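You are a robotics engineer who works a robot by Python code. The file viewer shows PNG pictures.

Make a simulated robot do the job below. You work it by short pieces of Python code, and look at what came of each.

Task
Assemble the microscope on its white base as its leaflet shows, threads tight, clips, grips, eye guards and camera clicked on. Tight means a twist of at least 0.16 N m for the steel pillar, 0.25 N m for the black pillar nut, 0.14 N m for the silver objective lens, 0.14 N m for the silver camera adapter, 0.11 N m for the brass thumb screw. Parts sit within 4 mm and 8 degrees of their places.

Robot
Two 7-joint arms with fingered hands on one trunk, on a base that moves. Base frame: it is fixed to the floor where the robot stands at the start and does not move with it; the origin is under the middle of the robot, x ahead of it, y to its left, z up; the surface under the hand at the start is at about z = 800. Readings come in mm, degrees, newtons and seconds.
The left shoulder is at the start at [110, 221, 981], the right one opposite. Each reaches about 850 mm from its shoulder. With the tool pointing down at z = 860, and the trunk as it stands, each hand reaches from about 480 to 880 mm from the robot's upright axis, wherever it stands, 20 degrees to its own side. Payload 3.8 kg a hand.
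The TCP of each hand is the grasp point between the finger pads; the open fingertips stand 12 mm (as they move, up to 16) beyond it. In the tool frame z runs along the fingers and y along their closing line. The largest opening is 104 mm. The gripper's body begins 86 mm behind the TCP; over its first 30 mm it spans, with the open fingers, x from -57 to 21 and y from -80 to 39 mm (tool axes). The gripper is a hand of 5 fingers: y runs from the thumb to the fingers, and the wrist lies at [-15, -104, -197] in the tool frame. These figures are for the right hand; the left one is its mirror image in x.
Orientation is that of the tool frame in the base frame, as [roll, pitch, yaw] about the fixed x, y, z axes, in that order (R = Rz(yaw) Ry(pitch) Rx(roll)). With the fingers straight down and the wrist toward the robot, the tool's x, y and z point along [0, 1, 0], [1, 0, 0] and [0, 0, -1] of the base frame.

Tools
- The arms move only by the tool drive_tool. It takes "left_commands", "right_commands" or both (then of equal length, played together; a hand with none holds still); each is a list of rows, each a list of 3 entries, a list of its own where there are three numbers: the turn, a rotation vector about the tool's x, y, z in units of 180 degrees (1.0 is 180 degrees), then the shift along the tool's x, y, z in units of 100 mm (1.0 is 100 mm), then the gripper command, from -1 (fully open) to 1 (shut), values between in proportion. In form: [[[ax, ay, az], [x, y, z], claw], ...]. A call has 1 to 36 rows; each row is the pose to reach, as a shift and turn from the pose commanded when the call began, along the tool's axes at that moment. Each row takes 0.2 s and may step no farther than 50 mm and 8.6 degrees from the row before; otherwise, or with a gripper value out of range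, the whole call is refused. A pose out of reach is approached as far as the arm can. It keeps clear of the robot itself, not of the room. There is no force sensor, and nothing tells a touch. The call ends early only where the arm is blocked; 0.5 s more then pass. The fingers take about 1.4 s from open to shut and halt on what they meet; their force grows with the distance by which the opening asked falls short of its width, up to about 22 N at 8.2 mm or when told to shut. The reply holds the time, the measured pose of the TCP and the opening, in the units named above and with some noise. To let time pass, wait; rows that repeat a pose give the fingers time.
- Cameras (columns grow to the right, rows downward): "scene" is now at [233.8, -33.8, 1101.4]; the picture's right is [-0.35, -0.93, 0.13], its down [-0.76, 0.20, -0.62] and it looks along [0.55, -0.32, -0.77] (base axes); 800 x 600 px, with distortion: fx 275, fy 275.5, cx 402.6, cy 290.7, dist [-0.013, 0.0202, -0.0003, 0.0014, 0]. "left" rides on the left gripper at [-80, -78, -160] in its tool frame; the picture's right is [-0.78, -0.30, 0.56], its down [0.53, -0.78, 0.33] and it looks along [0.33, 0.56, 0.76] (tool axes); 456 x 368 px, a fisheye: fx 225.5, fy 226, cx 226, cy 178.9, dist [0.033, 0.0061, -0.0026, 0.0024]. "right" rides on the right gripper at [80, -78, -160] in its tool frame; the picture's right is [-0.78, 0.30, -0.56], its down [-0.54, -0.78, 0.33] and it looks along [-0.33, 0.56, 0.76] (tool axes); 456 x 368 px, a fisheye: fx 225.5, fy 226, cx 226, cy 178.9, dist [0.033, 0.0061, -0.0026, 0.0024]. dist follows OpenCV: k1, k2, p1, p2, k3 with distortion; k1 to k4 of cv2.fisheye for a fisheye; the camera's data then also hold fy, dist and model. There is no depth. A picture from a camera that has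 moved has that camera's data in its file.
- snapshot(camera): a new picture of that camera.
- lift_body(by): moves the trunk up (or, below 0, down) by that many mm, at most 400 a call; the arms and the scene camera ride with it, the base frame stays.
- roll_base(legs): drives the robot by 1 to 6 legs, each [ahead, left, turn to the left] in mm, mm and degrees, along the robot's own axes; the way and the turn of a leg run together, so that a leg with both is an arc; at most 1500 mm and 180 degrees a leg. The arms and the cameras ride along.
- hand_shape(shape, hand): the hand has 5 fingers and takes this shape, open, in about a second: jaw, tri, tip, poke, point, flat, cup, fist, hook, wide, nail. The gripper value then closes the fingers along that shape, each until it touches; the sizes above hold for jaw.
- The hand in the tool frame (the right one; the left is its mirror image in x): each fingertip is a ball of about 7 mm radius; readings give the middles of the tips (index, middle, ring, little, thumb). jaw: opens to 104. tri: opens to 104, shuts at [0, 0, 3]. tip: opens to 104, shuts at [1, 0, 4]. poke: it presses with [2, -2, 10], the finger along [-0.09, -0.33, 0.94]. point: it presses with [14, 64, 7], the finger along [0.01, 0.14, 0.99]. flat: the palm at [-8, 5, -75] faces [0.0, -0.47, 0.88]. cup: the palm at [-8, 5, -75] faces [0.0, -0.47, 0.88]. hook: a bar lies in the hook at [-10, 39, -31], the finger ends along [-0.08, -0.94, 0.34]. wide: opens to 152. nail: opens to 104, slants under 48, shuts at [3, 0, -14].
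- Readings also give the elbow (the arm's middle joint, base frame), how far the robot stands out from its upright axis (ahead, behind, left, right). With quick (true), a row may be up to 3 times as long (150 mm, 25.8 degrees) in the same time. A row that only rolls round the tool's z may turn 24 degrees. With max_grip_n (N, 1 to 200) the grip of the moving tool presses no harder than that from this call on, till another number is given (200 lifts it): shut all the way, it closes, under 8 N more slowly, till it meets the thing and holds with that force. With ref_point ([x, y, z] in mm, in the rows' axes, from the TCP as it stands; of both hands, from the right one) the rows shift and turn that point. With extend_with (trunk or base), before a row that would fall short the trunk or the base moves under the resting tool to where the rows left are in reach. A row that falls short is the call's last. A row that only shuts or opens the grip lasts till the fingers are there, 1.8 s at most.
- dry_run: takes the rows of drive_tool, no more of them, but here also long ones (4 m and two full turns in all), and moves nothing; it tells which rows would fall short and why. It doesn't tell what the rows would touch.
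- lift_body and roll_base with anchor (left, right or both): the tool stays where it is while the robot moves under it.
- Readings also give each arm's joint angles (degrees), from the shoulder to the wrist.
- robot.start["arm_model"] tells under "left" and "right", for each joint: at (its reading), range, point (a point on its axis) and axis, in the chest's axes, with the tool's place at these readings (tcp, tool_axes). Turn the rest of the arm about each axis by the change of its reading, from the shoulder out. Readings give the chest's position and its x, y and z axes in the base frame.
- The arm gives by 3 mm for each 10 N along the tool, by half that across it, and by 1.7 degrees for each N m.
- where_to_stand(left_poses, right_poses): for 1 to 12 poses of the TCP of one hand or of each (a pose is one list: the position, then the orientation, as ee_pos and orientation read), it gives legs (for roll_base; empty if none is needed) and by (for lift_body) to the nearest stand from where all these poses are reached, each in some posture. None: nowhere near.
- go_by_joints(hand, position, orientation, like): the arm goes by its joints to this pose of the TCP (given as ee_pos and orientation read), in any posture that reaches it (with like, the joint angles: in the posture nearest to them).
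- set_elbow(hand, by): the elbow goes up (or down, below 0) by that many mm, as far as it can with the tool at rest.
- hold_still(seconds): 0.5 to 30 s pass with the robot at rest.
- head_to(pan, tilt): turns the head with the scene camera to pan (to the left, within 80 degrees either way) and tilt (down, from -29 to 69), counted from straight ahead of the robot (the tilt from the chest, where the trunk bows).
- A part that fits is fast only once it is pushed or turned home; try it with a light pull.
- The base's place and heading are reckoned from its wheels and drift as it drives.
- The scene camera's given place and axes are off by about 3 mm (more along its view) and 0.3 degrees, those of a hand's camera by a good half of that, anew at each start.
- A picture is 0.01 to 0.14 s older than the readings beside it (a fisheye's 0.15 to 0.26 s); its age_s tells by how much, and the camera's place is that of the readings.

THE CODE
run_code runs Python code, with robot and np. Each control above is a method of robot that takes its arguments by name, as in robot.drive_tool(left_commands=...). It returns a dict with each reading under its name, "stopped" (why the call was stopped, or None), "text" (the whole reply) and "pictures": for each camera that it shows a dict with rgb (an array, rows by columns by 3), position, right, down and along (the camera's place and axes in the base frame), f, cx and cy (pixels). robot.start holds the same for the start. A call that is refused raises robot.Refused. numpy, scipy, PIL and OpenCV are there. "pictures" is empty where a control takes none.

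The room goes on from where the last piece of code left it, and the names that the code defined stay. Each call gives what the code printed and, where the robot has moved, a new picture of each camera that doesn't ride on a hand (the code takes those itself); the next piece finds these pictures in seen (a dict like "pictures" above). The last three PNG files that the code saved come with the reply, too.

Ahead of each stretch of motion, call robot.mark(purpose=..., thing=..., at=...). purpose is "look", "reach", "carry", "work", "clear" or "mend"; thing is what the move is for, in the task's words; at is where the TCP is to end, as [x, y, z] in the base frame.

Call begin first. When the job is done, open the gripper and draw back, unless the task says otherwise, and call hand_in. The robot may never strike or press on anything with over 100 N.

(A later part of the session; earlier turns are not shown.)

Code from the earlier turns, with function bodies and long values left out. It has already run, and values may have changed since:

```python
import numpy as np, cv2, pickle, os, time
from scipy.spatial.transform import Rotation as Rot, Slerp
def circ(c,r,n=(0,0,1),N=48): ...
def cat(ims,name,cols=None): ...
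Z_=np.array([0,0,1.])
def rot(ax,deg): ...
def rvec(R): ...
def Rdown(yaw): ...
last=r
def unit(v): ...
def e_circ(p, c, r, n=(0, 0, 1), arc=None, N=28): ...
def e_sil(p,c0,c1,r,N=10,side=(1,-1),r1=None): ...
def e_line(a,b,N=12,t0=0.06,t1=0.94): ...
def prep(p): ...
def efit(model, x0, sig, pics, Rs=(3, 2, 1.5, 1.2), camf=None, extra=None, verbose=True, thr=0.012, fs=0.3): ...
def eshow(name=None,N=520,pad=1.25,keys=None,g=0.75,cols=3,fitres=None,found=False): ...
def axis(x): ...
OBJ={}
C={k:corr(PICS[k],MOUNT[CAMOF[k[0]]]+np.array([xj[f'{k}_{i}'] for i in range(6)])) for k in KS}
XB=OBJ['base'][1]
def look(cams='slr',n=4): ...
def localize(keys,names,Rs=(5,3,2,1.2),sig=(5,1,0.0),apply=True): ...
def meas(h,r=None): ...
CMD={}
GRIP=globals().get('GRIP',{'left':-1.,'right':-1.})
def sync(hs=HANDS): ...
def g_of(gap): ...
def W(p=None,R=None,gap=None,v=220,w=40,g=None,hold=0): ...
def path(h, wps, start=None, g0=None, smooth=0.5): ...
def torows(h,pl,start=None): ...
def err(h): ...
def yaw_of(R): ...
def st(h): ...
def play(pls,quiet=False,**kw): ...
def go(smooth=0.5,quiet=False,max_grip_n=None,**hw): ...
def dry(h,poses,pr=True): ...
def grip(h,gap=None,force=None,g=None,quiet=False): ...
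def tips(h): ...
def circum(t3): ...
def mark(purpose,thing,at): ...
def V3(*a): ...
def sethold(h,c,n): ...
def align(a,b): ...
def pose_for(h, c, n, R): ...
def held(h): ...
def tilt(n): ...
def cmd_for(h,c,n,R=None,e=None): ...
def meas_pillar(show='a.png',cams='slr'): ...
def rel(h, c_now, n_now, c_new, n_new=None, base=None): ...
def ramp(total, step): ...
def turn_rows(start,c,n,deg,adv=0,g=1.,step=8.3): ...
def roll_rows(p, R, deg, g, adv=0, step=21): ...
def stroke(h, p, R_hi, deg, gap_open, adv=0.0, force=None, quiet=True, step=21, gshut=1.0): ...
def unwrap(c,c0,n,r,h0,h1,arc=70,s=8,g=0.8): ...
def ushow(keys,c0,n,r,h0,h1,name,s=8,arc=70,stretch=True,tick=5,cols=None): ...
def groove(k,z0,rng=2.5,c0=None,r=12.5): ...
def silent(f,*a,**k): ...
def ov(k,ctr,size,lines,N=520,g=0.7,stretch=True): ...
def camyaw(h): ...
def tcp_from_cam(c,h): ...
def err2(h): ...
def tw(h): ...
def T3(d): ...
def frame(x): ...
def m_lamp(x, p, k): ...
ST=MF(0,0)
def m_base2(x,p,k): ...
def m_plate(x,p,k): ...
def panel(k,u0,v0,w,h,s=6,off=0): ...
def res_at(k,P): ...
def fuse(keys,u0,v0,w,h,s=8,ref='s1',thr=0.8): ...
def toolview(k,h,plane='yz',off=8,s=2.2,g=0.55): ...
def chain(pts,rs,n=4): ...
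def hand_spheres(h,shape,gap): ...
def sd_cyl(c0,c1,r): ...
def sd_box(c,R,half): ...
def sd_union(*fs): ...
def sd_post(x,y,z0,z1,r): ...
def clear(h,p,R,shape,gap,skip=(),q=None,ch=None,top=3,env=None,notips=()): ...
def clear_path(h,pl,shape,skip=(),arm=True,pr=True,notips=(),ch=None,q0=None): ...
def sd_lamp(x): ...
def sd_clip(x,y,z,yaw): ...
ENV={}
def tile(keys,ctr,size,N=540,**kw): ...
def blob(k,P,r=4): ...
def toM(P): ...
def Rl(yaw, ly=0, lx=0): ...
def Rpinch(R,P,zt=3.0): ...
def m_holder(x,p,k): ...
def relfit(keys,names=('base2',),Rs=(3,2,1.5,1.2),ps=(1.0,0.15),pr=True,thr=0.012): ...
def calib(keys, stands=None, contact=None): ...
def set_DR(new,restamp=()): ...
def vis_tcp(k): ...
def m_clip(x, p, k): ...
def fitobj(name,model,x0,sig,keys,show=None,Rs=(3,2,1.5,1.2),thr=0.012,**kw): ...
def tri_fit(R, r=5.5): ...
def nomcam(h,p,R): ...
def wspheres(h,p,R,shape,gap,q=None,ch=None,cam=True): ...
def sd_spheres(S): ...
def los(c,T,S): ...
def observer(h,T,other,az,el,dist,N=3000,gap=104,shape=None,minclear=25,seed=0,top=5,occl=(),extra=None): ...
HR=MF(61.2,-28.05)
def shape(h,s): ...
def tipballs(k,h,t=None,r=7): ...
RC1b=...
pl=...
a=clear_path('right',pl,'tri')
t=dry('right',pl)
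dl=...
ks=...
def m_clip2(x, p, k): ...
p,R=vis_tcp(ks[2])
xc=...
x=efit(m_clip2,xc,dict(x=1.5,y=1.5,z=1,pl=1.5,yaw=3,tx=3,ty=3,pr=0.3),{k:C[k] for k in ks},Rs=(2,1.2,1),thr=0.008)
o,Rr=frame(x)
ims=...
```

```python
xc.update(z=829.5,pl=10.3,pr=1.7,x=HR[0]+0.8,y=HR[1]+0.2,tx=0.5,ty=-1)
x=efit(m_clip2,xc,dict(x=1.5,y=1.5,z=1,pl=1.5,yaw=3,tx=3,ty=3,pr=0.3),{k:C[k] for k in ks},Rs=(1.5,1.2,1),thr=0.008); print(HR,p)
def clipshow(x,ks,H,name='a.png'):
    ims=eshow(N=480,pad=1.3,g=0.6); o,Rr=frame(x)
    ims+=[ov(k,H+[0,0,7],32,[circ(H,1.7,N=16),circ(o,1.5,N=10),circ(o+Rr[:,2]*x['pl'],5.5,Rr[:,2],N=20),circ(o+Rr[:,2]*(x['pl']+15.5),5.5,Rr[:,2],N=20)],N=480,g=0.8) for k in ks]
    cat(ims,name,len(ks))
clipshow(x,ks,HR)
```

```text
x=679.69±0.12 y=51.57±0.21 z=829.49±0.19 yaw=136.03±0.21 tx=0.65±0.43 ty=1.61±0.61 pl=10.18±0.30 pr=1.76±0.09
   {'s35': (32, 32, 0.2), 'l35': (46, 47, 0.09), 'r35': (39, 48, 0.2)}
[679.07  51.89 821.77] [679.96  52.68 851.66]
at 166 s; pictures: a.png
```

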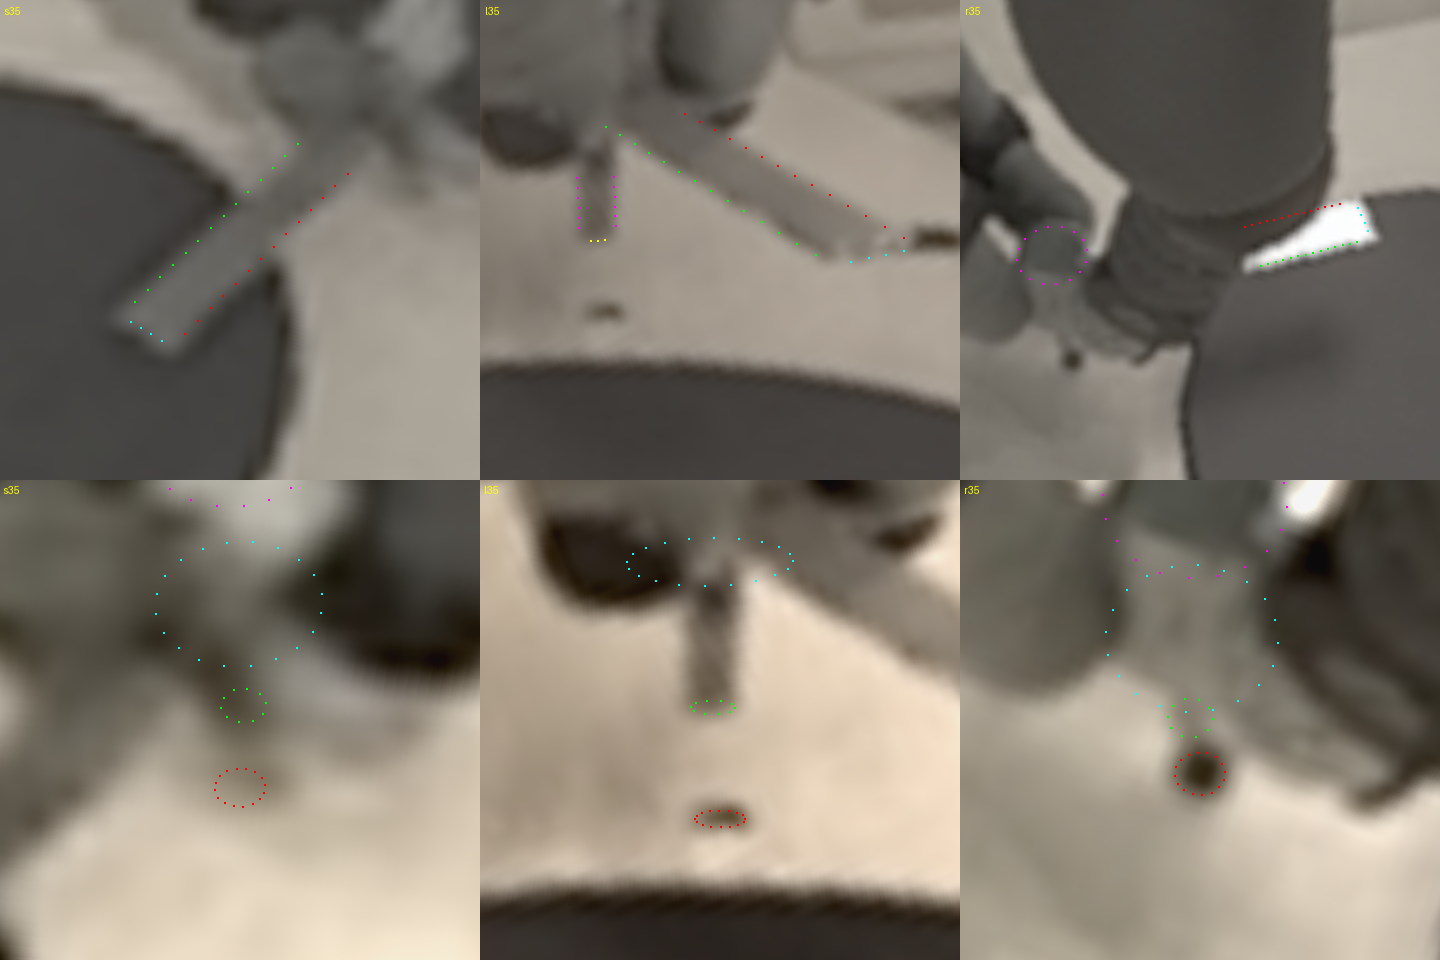

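```python
def relpose(h,o,Rr,o2,R2,frac=1.0):
    # commanded pose that takes a held part from frame (o,Rr) to (o2,R2)
    p,R=CMD[h]; Q=Rot.from_rotvec(frac*rvec(R2@Rr.T)).as_matrix(); return np.array(o2,float)+Q@(p-o),Q@R
HRt=V3(678.95,52.0,821.8); RCL=rot(Z_,XB['yaw']+180)
o,Rr=frame(x); pa,Ra=relpose('right',o,Rr,HRt+[0,0,2.3],RCL,0.8)
go(right=[W(pa,Ra,v=10,w=6,hold=0.2)],smooth=0.3); 
ks=look('slr',n=8); relfit(ks,names=('base2',),Rs=(4,2.5,1.5,1.2),pr=False)
xc=dict(x,x=HRt[0],y=HRt[1],z=824.1,yaw=133.9,tx=0.1,ty=0.3)
x=efit(m_clip2,xc,dict(x=1.5,y=1.5,z=1,yaw=3,tx=2,ty=2),{k:C[k] for k in ks},Rs=(1.5,1.2,1),thr=0.008); clipshow(x,ks,HR)
```

```text
r t 167.6 p [679.52  52.51 846.21] z [0.01, 0.02, -1.0] yaw -97.3 err [ 1.15 -0.55  0.8 ] [-0.12  0.03 -0.02] gap 4.6 q [90, -2, -100, 59, 71, -109, 150] elb [464, -86, 1118]
x=678.34±0.11 y=52.27±0.17 z=823.43±0.14 yaw=134.50±0.20 tx=0.98±0.36 ty=0.84±0.47
   {'s36': (32, 32, 0.19), 'l36': (46, 47, 0.1), 'r36': (42, 48, 0.22)}
at 168 s; pictures: scene, a.png
```

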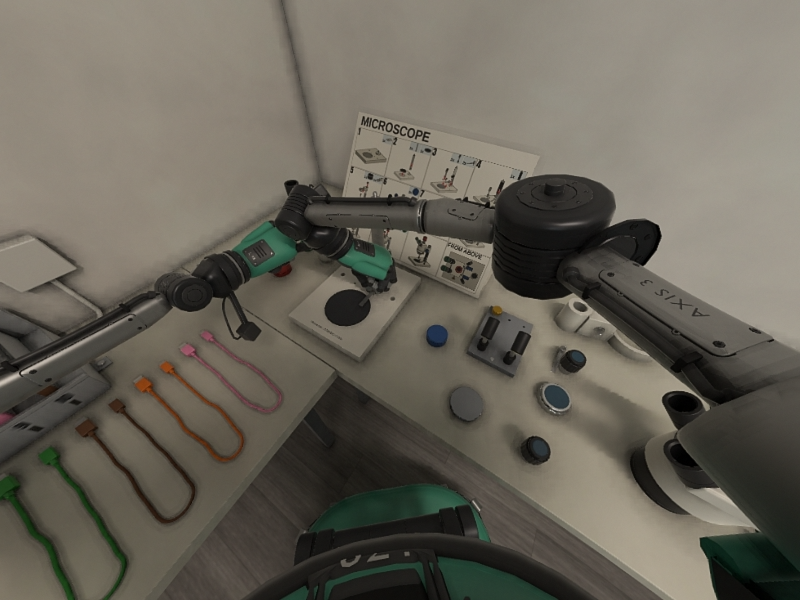

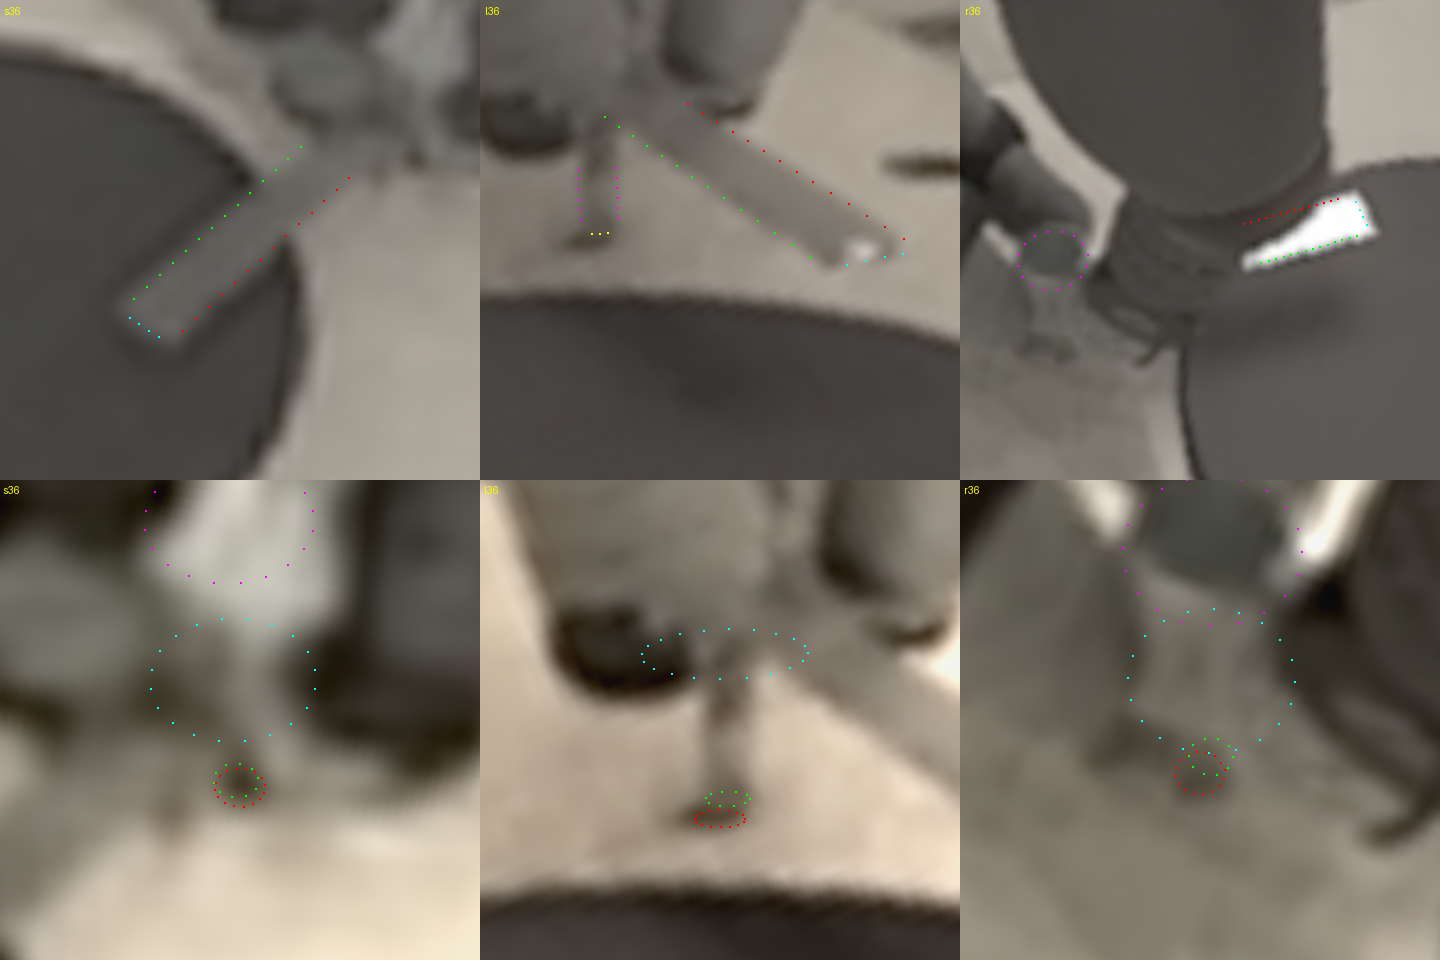

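```python
p,R=CMD['right']
go(right=[W(p+[0.6,-0.3,0],R,v=4,hold=0.2),W(p+[0.6,-0.3,-5],R,v=7,hold=0.2)],smooth=0.2); tw('right')
ks=look('slr',n=6); relfit(ks,names=('base2',),Rs=(4,2.5,1.5,1.2),pr=False)
xc=dict(x,x=HRt[0],y=HRt[1],z=819.2,pinl=0)
x=efit(m_clip2,xc,dict(x=1.5,y=1.5,z=3,yaw=3,tx=3,ty=3),{k:C[k] for k in ks},Rs=(2.5,1.5,1.2,1),thr=0.008); clipshow(x,ks,HR)
```

```text
r t 169.3 p [679.22  53.51 839.91] z [0.009, 0.018, -1.0] yaw -97.4 err [ 0.25  0.75 -0.5 ] [-0.22  0.04 -0.12] gap 4.6 q [90, -2, -100, 58, 71, -109, 150] elb [462, -81, 1113]
   lag deg [-0.12 -0.01 -0.06] pos [0.26 0.41 0.63] gap 4.6 tips [  9.4   7.2   4.4  -8.2   7.6   4.    0.2 -10.8   3.2]
x=679.15±0.37 y=52.42±0.26 z=818.00±0.29 yaw=134.43±0.40 tx=0.68±0.67 ty=-0.67±0.59
   {'s37': (32, 32, 0.1), 'l37': (31, 32, 0.18), 'r37': (40, 48, 0.18)}
at 169 s; pictures: scene, a.png
```

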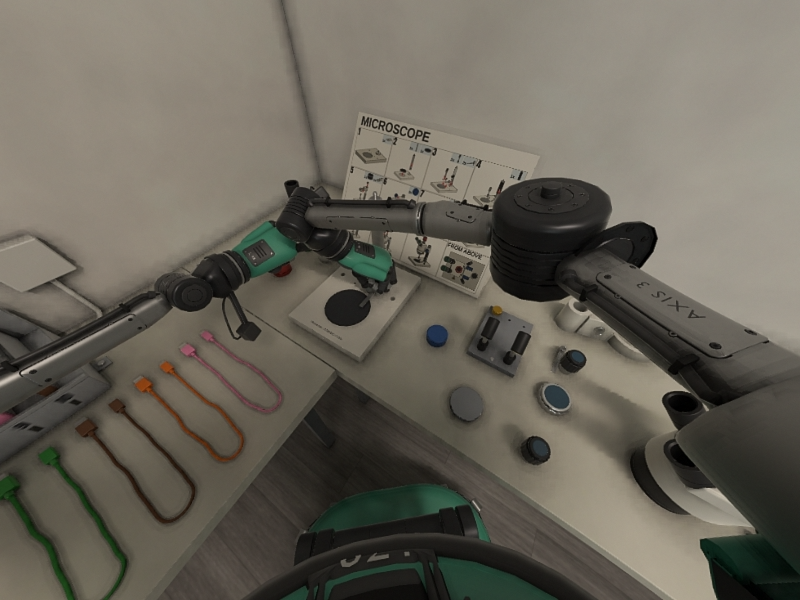

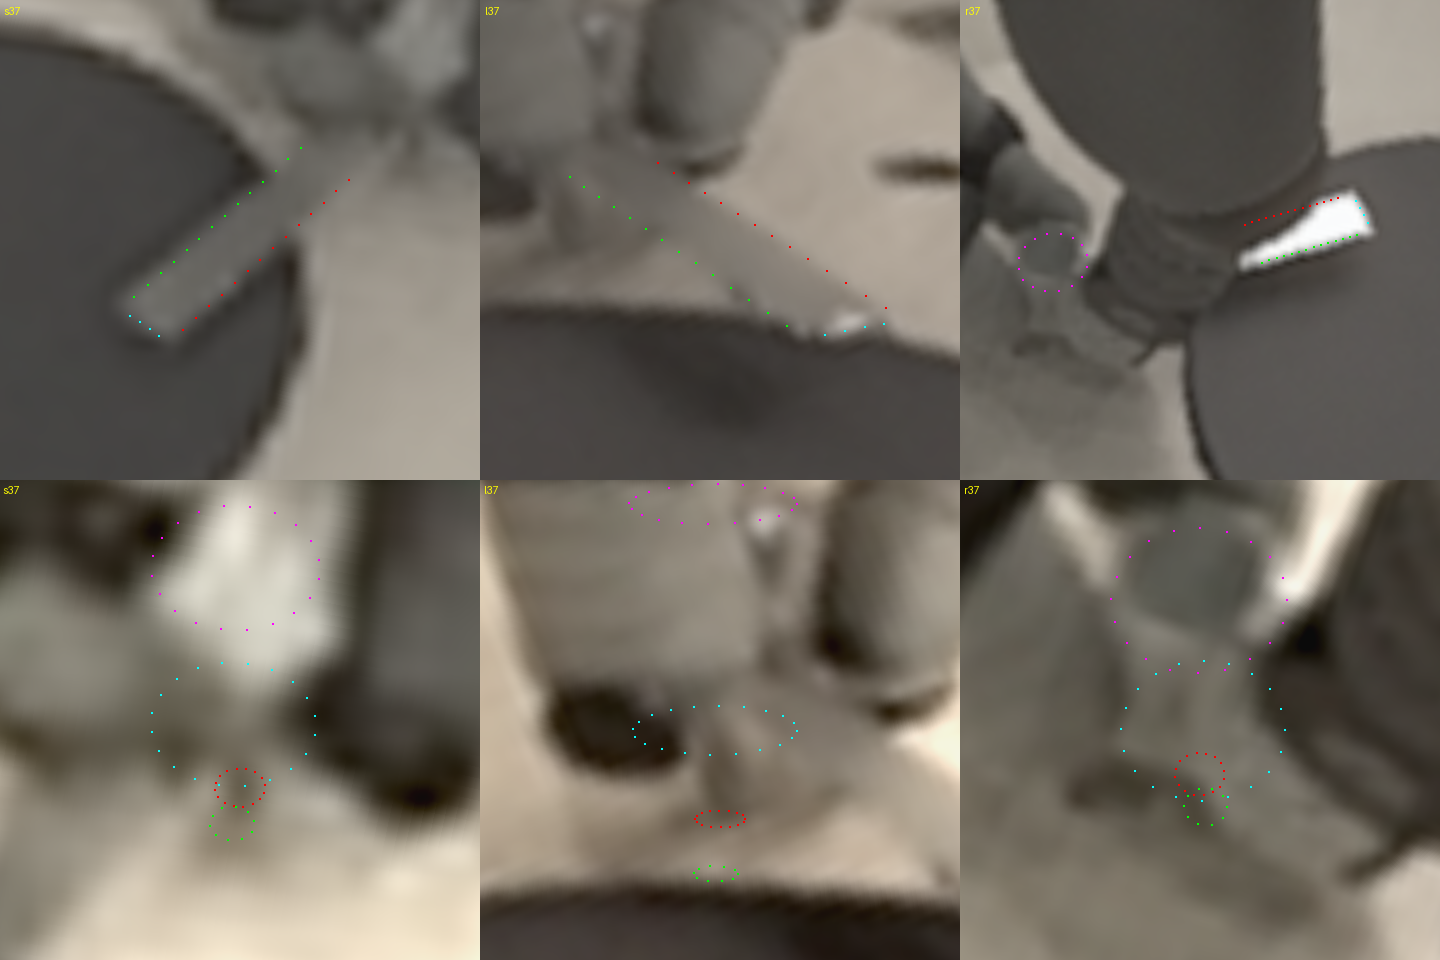

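```python
mark('work','stage clip',HR+[0,0,13])
p,R=CMD['right']
go(right=[W(p+[0,0,-5],R,v=10)],smooth=0.2,max_grip_n=14,quiet=True); tw('right')
go(right=[W(p+[0,0,-10],R,v=10,hold=0.2)],smooth=0.2); tw('right')
def clipmeas(x,H,z,cams='slr',name='a.png'):
    global ks
    ks=look(cams,n=6); relfit(ks,names=('base2',),Rs=(4,2.5,1.5,1.2),pr=False)
    x=efit(m_clip2,dict(x,x=H[0],y=H[1],z=z),dict(x=0.5,y=0.5,z=3,yaw=3,tx=2,ty=2),{k:C[k] for k in ks},Rs=(2.5,1.5,1.2,1),thr=0.008); clipshow(x,ks,H,name); return x
x=clipmeas(x,HR,812.3); print('head underside',x['z']+x['pl'],vis_tcp(ks[2])[0])
```

```text
lag deg [-0.12 -0.11 -0.1 ] pos [ 0.14  0.48 -0.1 ] gap 4.2 tips [ 9.4  7.2  4.4 -9.1  7.8  4.2  0.4 -9.3  1.8]
r t 171.7 p [680.52  53.92 832.31] z [0.013, 0.016, -1.0] yaw -97.5 err [1.55 1.15 1.9 ] [-0.35 -0.15 -0.22] gap 4.3 q [89, -3, -100, 57, 70, -108, 150] elb [462, -85, 1111]
   lag deg [-0.21 -0.11 -0.08] pos [0.58 0.85 3.33] gap 4.3 tips [  9.1   5.7   3.   -9.7   7.4   3.3  -0.1 -10.1   2.3]
x=679.71±0.34 y=51.37±0.23 z=811.64±0.32 yaw=132.12±0.37 tx=-0.77±0.57 ty=-0.87±0.65
   {'s38': (32, 32, 0.15), 'l38': (30, 32, 0.24), 'r38': (40, 48, 0.22)}
head underside 821.8225088196093 [679.98  52.74 834.2 ]
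at 172 s; pictures: scene, a.png
```

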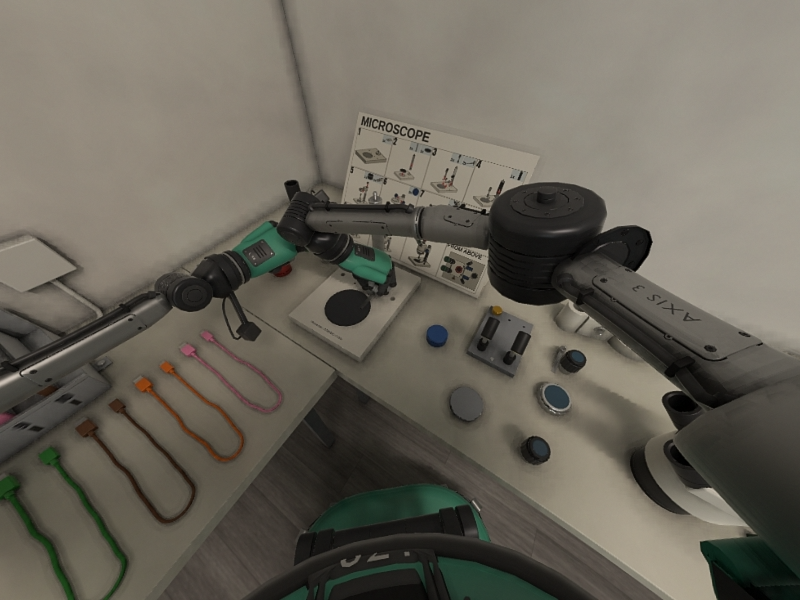

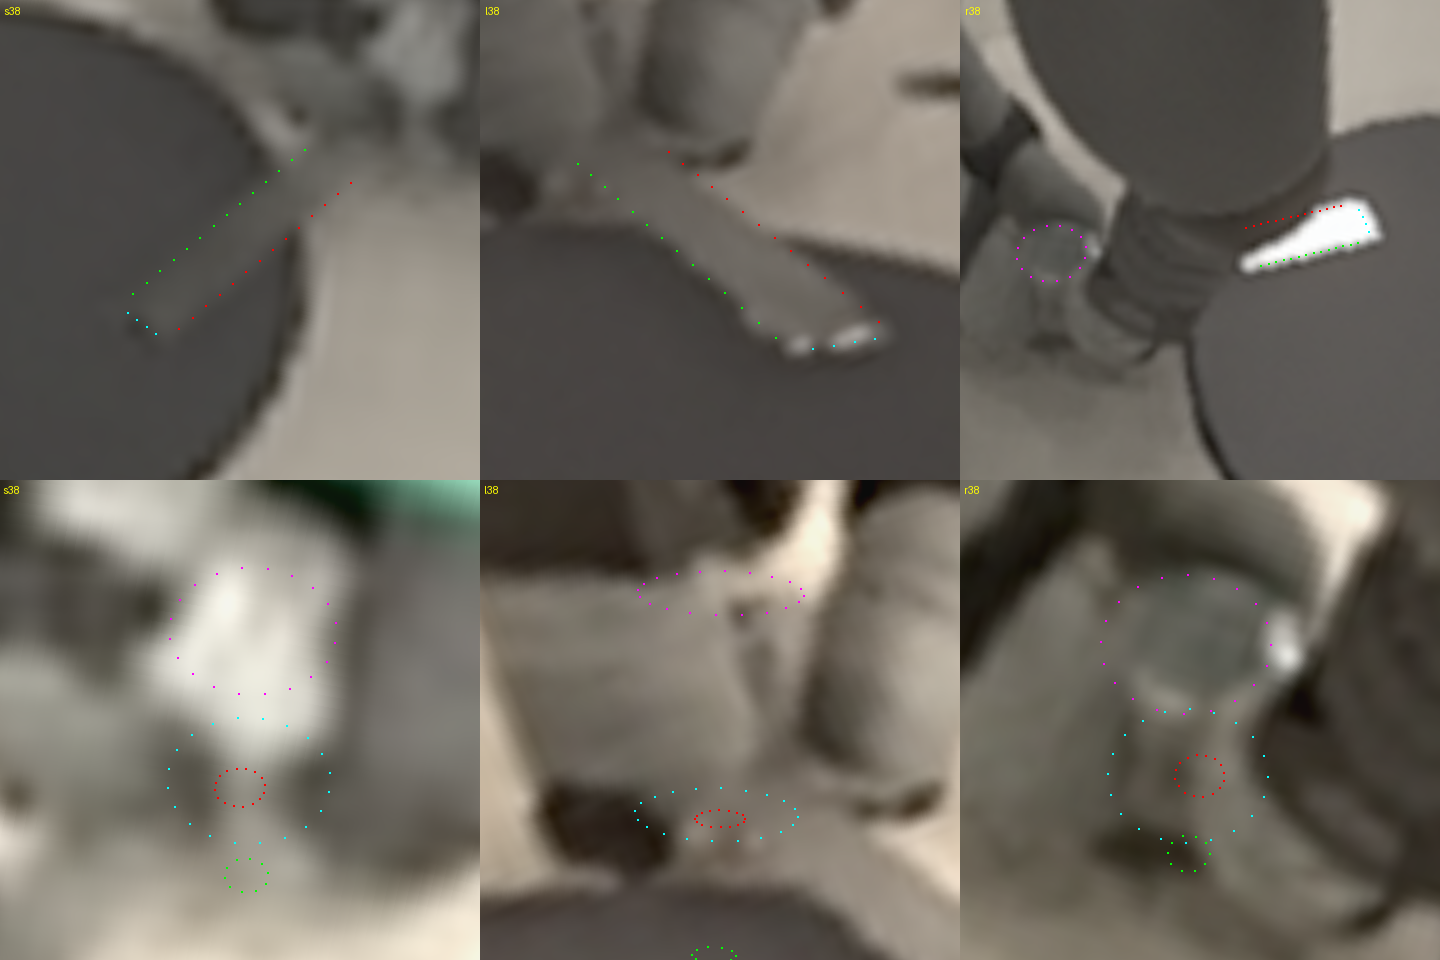

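```python
p,R=CMD['right']
go(right=[W(p+[0,0,5.3],R,v=10,hold=0.2)],smooth=0.2,quiet=True); tw('right')
x=clipmeas(x,HR,812.3); print('head underside',x['z']+x['pl'],vis_tcp(ks[2])[0],CMD['right'][0])
```

```text
lag deg [-0.02 -0.15  0.03] pos [ 1.28  0.57 -2.02] gap 4.2 tips [  9.1   5.7   3.   -9.9   7.2   4.5  -0.1 -10.1   2.3]
x=678.95±0.28 y=52.38±0.22 z=811.75±0.30 yaw=131.82±0.35 tx=-0.87±0.57 ty=-1.18±0.67
   {'s39': (32, 32, 0.14), 'l39': (31, 32, 0.2), 'r39': (44, 48, 0.32)}
head underside 821.9355897726946 [680.44  52.87 834.1 ] [678.97  52.76 835.71]
at 173 s; pictures: scene, a.png
```

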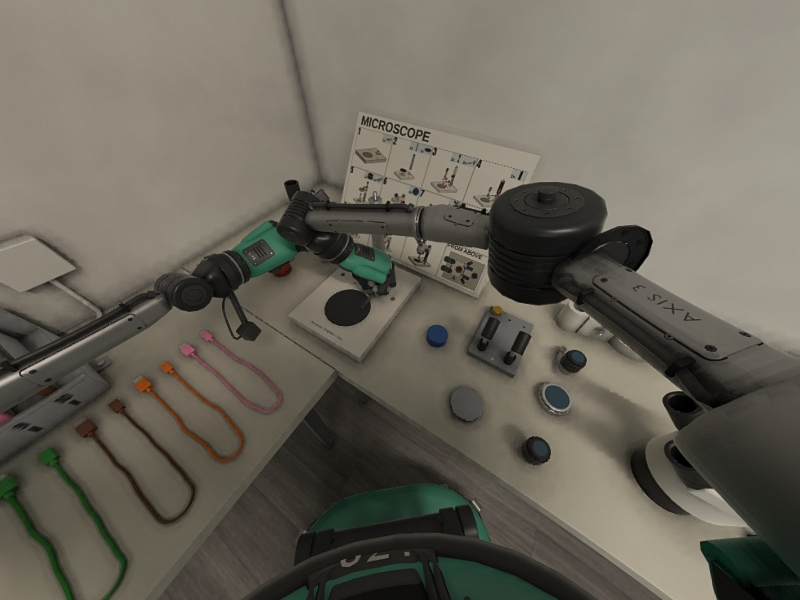

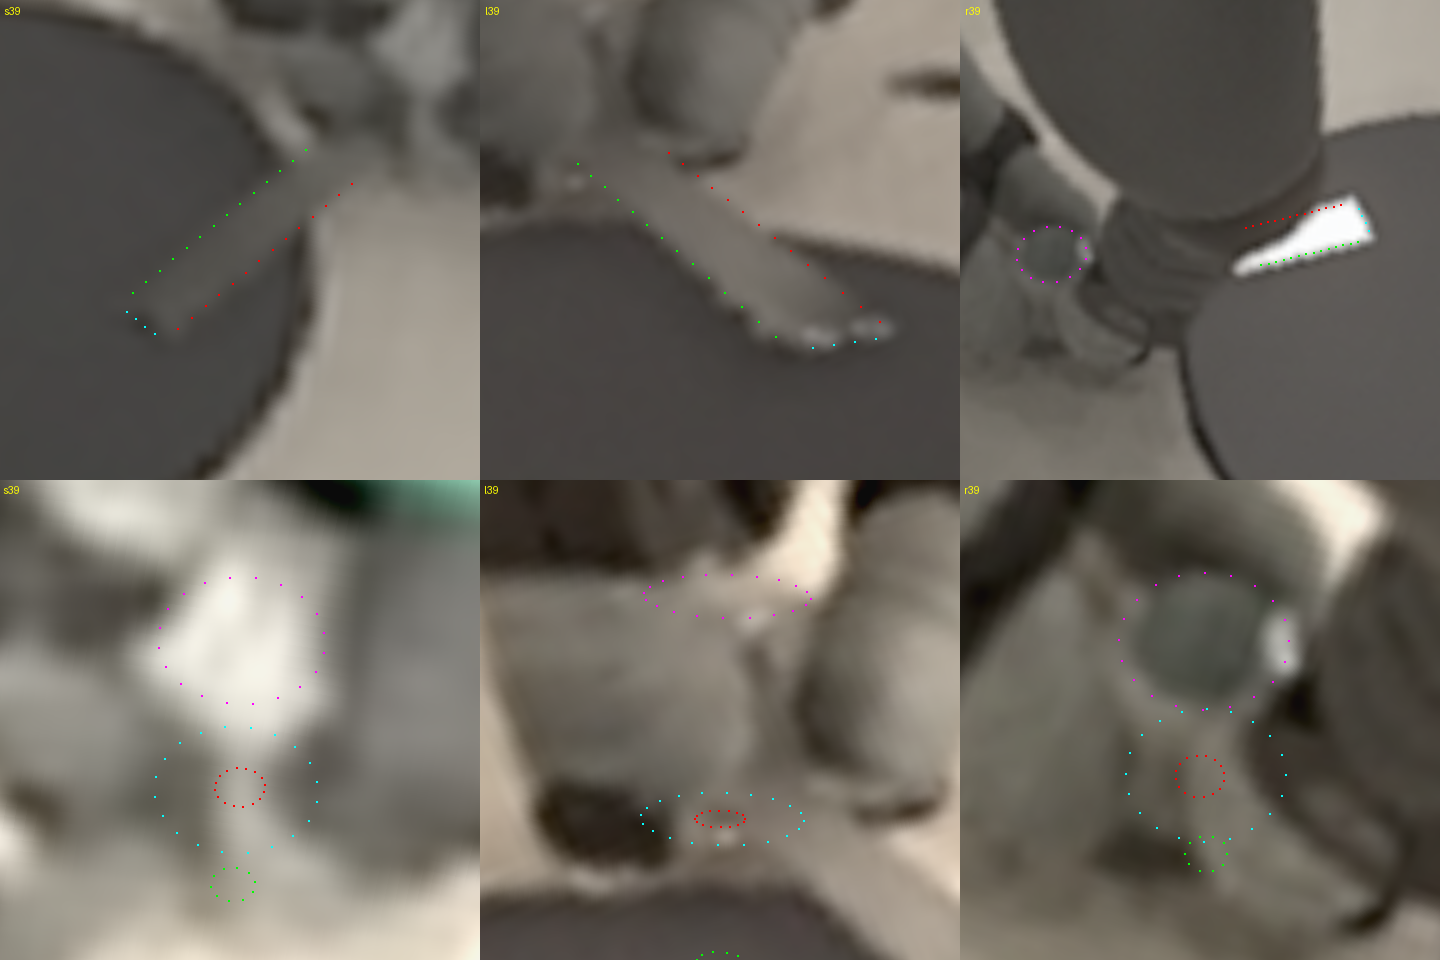

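```python
p,R=CMD['right']
go(right=[W(p+[0.9,0.5,0.5],R,v=4,hold=0.4)],smooth=0.2,quiet=True); tw('right')
x=clipmeas(x,HR,812.3); print('head underside',x['z']+x['pl'],vis_tcp(ks[2])[0],CMD['right'][0])
```

```text
lag deg [-0.12 -0.14 -0.08] pos [-0.13 -0.46  0.82] gap 3.7 tips [ 9.   6.   3.  -9.9  7.2  4.5  0.2 -9.1  2.1]
x=678.69±0.29 y=52.47±0.21 z=813.73±0.26 yaw=132.18±0.33 tx=0.38±0.55 ty=-0.38±0.53
   {'s40': (31, 32, 0.15), 'l40': (32, 32, 0.18), 'r40': (43, 48, 0.22)}
head underside 823.9136257879233 [679.88  53.23 837.05] [679.87  53.26 836.21]
at 174 s; pictures: scene, a.png
```

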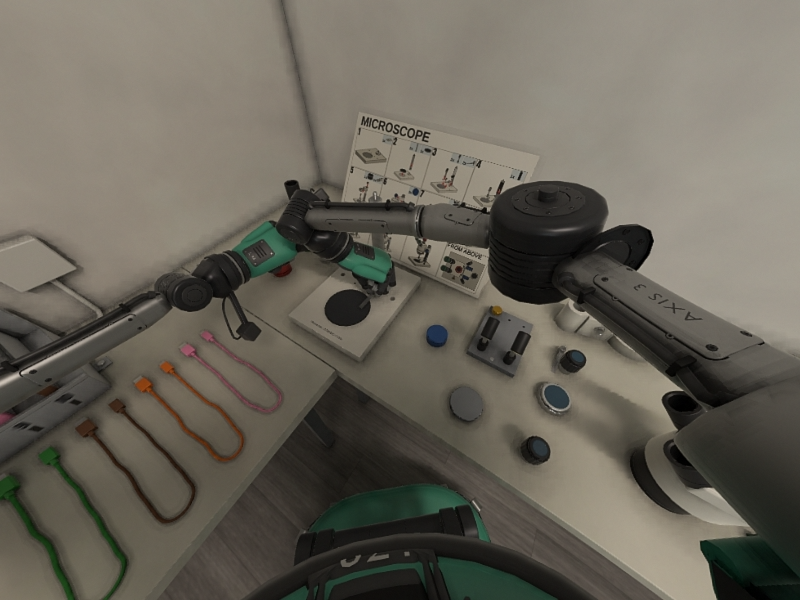

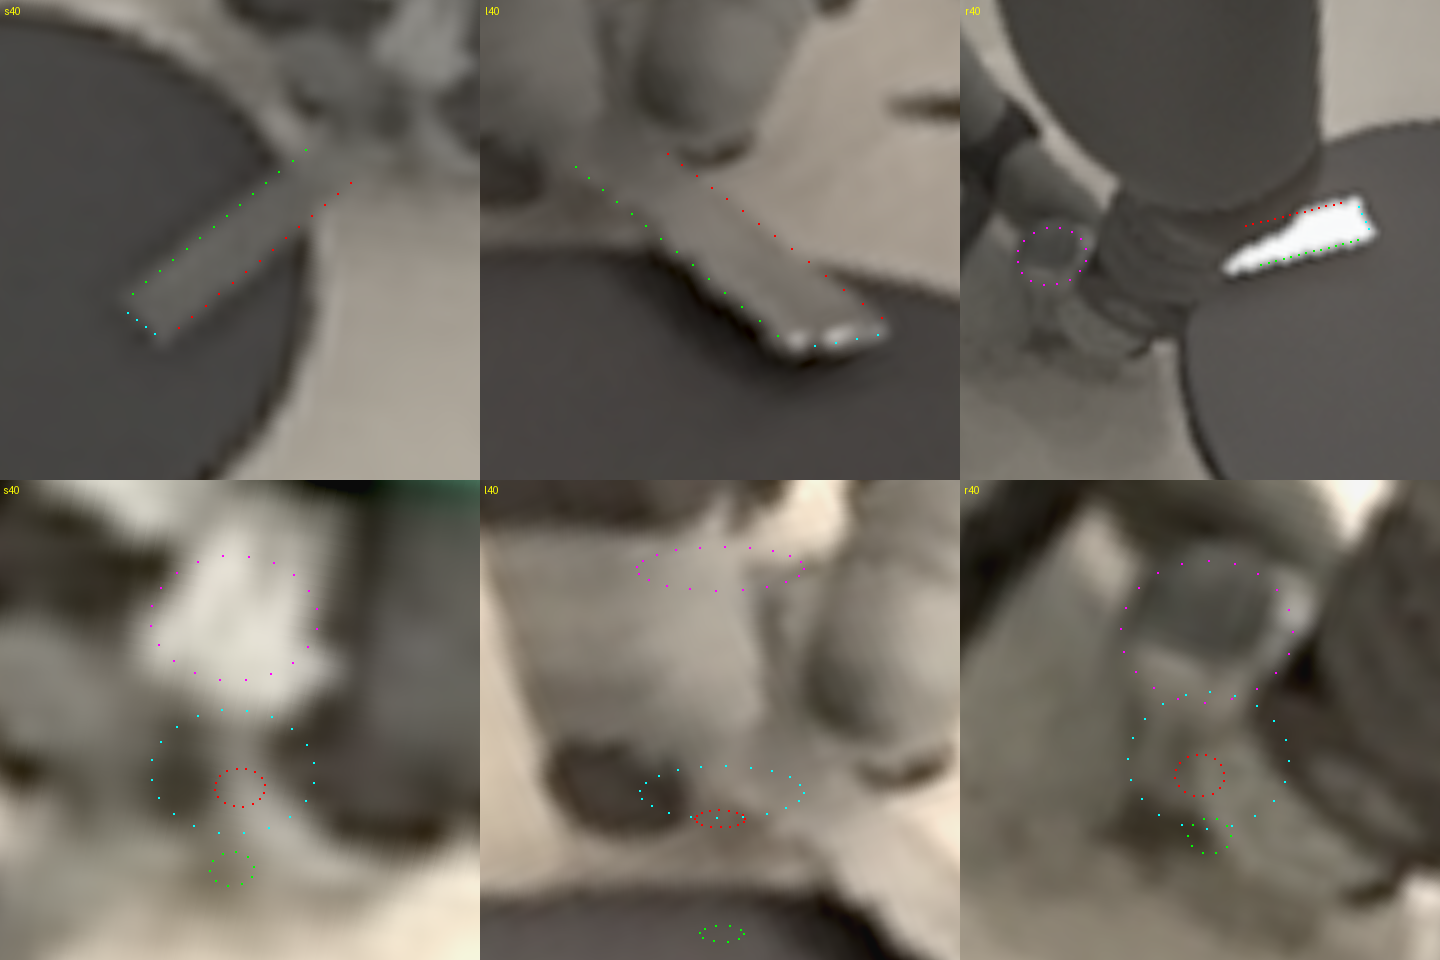

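```python
def vz(h,names=('base2',),n=2):
    k=look(h[0],n=n)[0]; relfit([k],names=names,pr=False); p,R=vis_tcp(k); return p,k
def steps(h,d,n,names=('base2',),stop=None):
    out=[]
    for i in range(n):
        p,R=CMD[h]; play({h:[(p+d,R,GRIP[h])]},quiet=True); pv,k=vz(h,names); e=np.mean([q[0] for q in err2(h)],0)
        print('  cmd',CMD[h][0],'vis',pv,'give',pv-CMD[h][0],'read',e); out.append((CMD[h][0],pv,k))
        if stop and stop(pv-CMD[h][0]): break
    return out
p,R=CMD['right']; pc=p.copy()
go(right=[W(p+[0,0,8.3],R,v=15),W(p+[0,0,1.2],R,v=10)],smooth=0.2,quiet=True)
pv,k=vz('right'); print(pv,pv-CMD['right'][0])
o=steps('right',V3(0,0,-1),9,stop=lambda g:g[2]>4.8)
```

```text
[680.88  52.59 839.13] [ 1.01 -0.67  1.72]
  cmd [679.87  53.26 836.41] vis [680.84  52.72 838.23] give [ 0.97 -0.54  1.82] read [ 0.46 -0.11  0.49]
  cmd [679.87  53.26 835.41] vis [680.27  52.98 835.76] give [ 0.4  -0.29  0.35] read [1.   0.42 0.61]
  cmd [679.87  53.26 834.41] vis [680.45  52.95 835.73] give [ 0.58 -0.31  1.32] read [0.94 0.3  1.19]
  cmd [679.87  53.26 833.41] vis [680.53  52.93 835.46] give [ 0.66 -0.33  2.05] read [-0.43  0.15  2.09]
  cmd [679.87  53.26 832.41] vis [680.06  53.11 834.74] give [ 0.19 -0.15  2.33] read [-0.03 -0.05  2.79]
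  cmd [679.87  53.26 831.41] vis [680.28  53.11 834.22] give [ 0.41 -0.15  2.8 ] read [-0.15 -0.67  2.55]
  cmd [679.87  53.26 830.41] vis [680.61  52.83 833.8 ] give [ 0.74 -0.43  3.39] read [ 0.09 -0.94  3.31]
  cmd [679.87  53.26 829.41] vis [680.51  52.93 833.87] give [ 0.64 -0.34  4.46] read [ 0.16 -1.    4.33]
  cmd [679.87  53.26 828.41] vis [680.68  52.85 833.7 ] give [ 0.81 -0.41  5.29] read [ 0.17 -0.36  5.22]
at 180 s; pictures: scene
```

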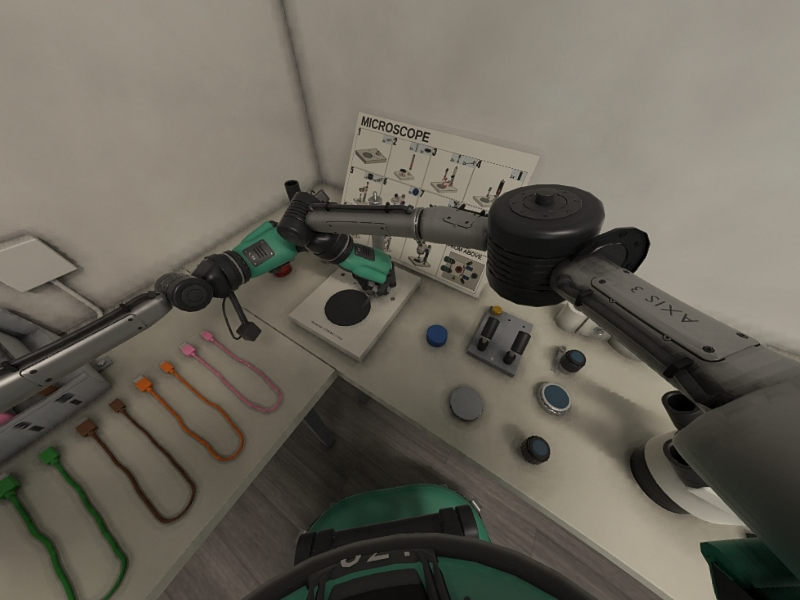

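```python
p,R=CMD['right']
go(right=[W(p+[0,0,4.6],R,v=12)],smooth=0.2,quiet=True); pv,k=vz('right'); print(CMD['right'][0],pv,pv-CMD['right'][0])
o=steps('right',V3(0,0,0.8),3,stop=lambda g:g[2]<-0.8)
x=clipmeas(x,HR,812.3); print('head underside',x['z']+x['pl'],vis_tcp(ks[2])[0],CMD['right'][0])
```

```text
[679.87  53.26 833.01] [680.65  52.99 833.91] [ 0.78 -0.27  0.9 ]
  cmd [679.87  53.26 833.81] vis [680.72  52.93 833.88] give [ 0.85 -0.33  0.07] read [ 0.01 -0.05  0.51]
  cmd [679.87  53.26 834.61] vis [680.69  53.06 833.99] give [ 0.82 -0.2  -0.62] read [-0.08 -0.34 -0.27]
  cmd [679.87  53.26 835.41] vis [680.63  53.12 834.1 ] give [ 0.77 -0.15 -1.32] read [ 0.   -0.35 -0.97]
x=678.67±0.29 y=52.24±0.22 z=811.58±0.30 yaw=132.99±0.36 tx=-0.09±0.57 ty=-0.94±0.65
   {'s55': (31, 32, 0.22), 'l55': (29, 32, 0.19), 'r55': (45, 48, 0.24)}
head underside 821.7666712487983 [680.66  53.08 834.09] [679.87  53.26 835.41]
at 182 s; pictures: scene, a.png
```

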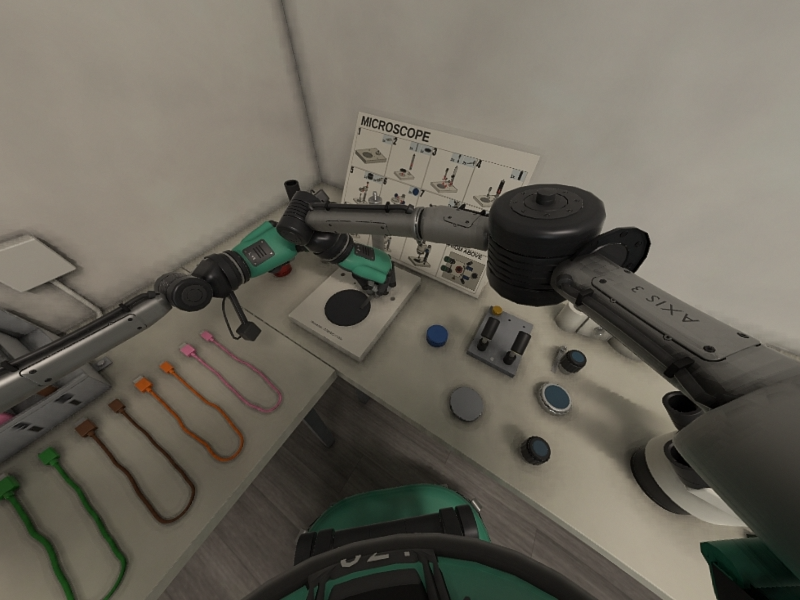

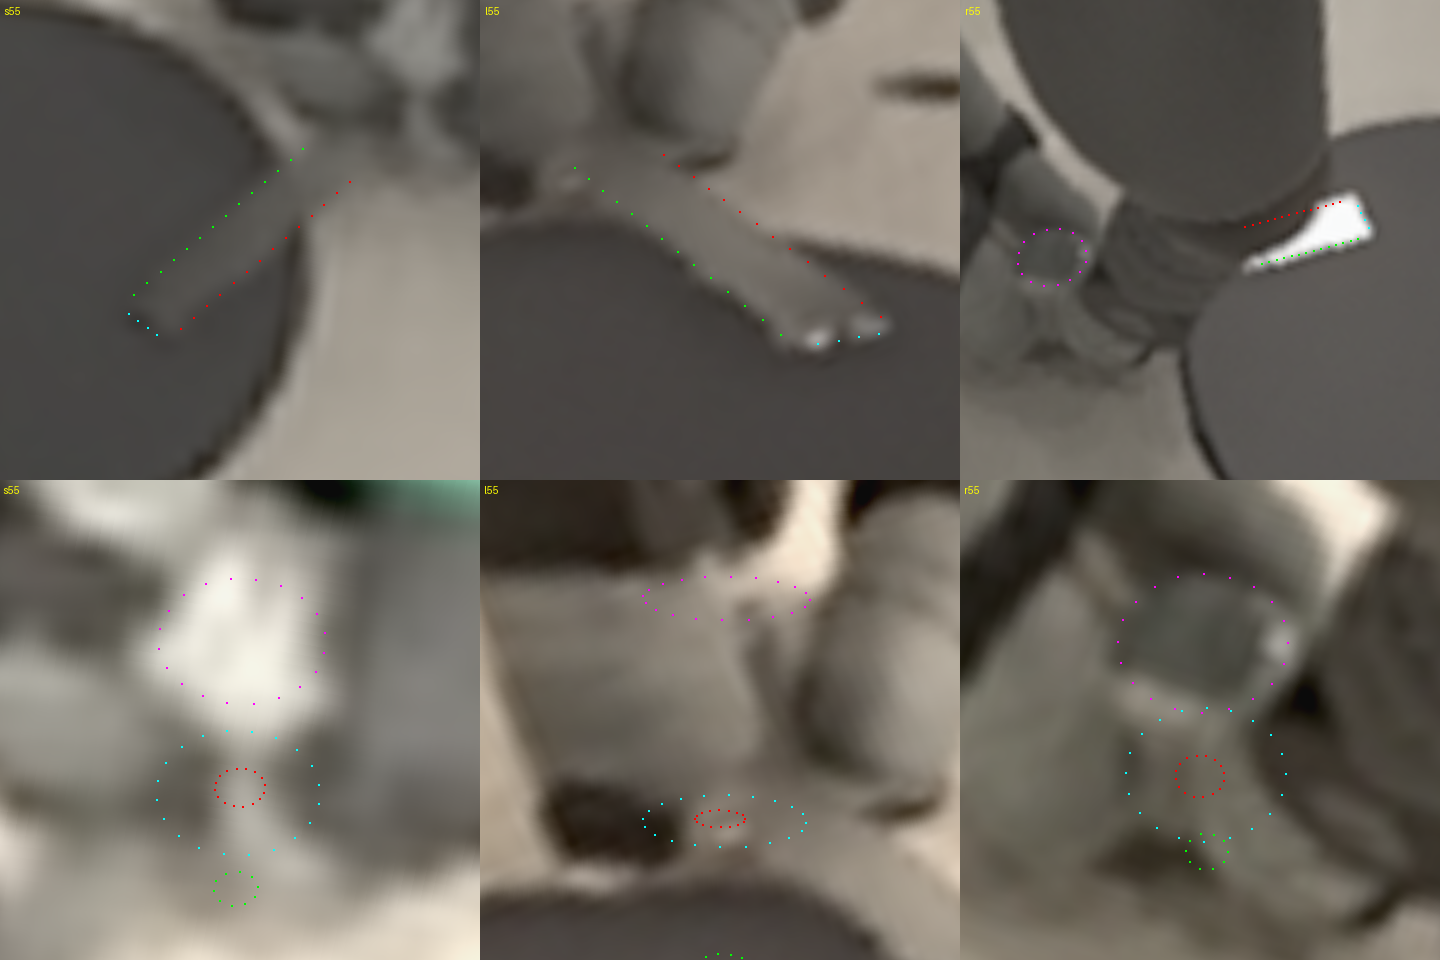

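```python
mark('clear','stage clip',HR+[0,0,60])
p,R=CMD['right']; play({'right':[(p+[0,0,-2.2],R,1.),(p+[0,0,-2.2],R,g_of(19))]},quiet=True)
ENV['clipR']=sd_union(sd_post(HR[0],HR[1],822,837.5,5.5),sd_box(HR+[0,0,4.3]+RCL[:,0]*27,RCL,[26,4,0.8])); ENV['plate']=sd_post(ST[0],ST[1],815,824,47.5)
XCL=dict(x)
def m_gen(model):
    # wraps a model so that it is posed by a start frame x['F'] and a small motion
    def m(x,p,k):
        o0,R0=x['F']; R=Rot.from_rotvec(np.radians([x['a'],x['b'],x['c']])).as_matrix()@R0; o=o0+V3(x['dx'],x['dy'],x['dz'])
        pl=dict(p,position=R.T@(p['position']-o)); E=model(dict(x,x=0,y=0,z=0,yaw=0,tx=0,ty=0),pl,k)
        return [(P@R.T+o,T@R.T) for P,T in E]
    return m
def genframe(x): return x['F'][0]+V3(x['dx'],x['dy'],x['dz']),Rot.from_rotvec(np.radians([x['a'],x['b'],x['c']])).as_matrix()@x['F'][1]
def gen0(x,o,R): return dict(x,F=(np.array(o,float),R),dx=0,dy=0,dz=0,a=0,b=0,c=0)
def gsig(t=2,r=4): return dict(dx=t,dy=t,dz=t,a=r,b=r,c=r)
g_clip=m_gen(m_clip2)
d_=unit([-0.636,0.772,0]); t_=np.radians(13); dl=d_*np.cos(t_)-Z_*np.sin(t_); nn=-(d_*np.sin(t_)+Z_*np.cos(t_)); Rf=np.array([dl,np.cross(nn,dl),nn]).T
xf=gen0(dict(XCL,ts=0.06,tr=0.06,pins=0,pinr=7,headr=0),V3(456.5,-268,825),Rf)
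xf=efit(g_clip,xf,gsig(),{k:C[k] for k in ('s30','r30','s35')},Rs=(2.5,1.5,1.2),thr=0.008); ims=eshow(N=420,pad=1.6); print(genframe(xf))
def m_ep(x,p,k):
    n=axis(x); c=V3(x['x'],x['y'],x['z']); F=lambda h:c+n*h
    E=[e_sil(p,F(x['hb']+2),F(x['hk']-2),x['rk'],N=7),e_circ(p,F(x['hb']),x['rk'],n,arc='near',N=20),e_circ(p,F(x['h']),x['rg'],n,N=18),e_circ(p,F(x['h']-1),x['rt'],n,arc=(130,230),N=16)]
    if x.get('barrel',1): E.append(e_circ(p,F(0),x['rb'],n,arc='near',N=14))
    if x.get('bs'+k[0],0): E.append(e_sil(p,F(1.5),F(x['bs'+k[0]]),x['rb'],N=6))
    return E
ims+=fitobj('ep2',m_ep,dict(x=425,y=-256.8,z=800,hb=18,hk=41,h=47.5,rk=17,rg=10.5,rt=15,rb=11.6),dict(x=2,y=2,hb=3,h=2,rk=1,rg=1,rt=1,rb=1),('s0','s26','s30','r30','r3'),N=420,Rs=(2.5,1.5,1.2))
cat(ims,'a.png',4)
```

```text
dx=1.07±0.25 dy=0.21±0.46 dz=-1.54±0.40 a=-2.37±1.18 b=4.24±0.82 c=-1.47±0.53
   {'s30': (30, 32, 0.16), 'r30': (45, 47, 0.24), 's35': (29, 32, 0.27)}
(array([ 457.57, -267.79,  823.46]), array([[-0.62,  0.78,  0.07],
       [ 0.76,  0.61, -0.22],
       [-0.21, -0.08, -0.97]]))
x=426.08±0.05 y=-256.94±0.09 hb=19.22±0.18 h=49.64±0.12 rk=16.67±0.06 rg=11.34±0.11 rt=12.82±0.15 rb=12.43±0.16
   {'s0': (56, 57, 0.11), 's26': (56, 57, 0.14), 's30': (56, 57, 0.13), 'r30': (52, 57, 0.22), 'r3': (56, 57, 0.26)}
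at 183 s; pictures: scene, a.png
```

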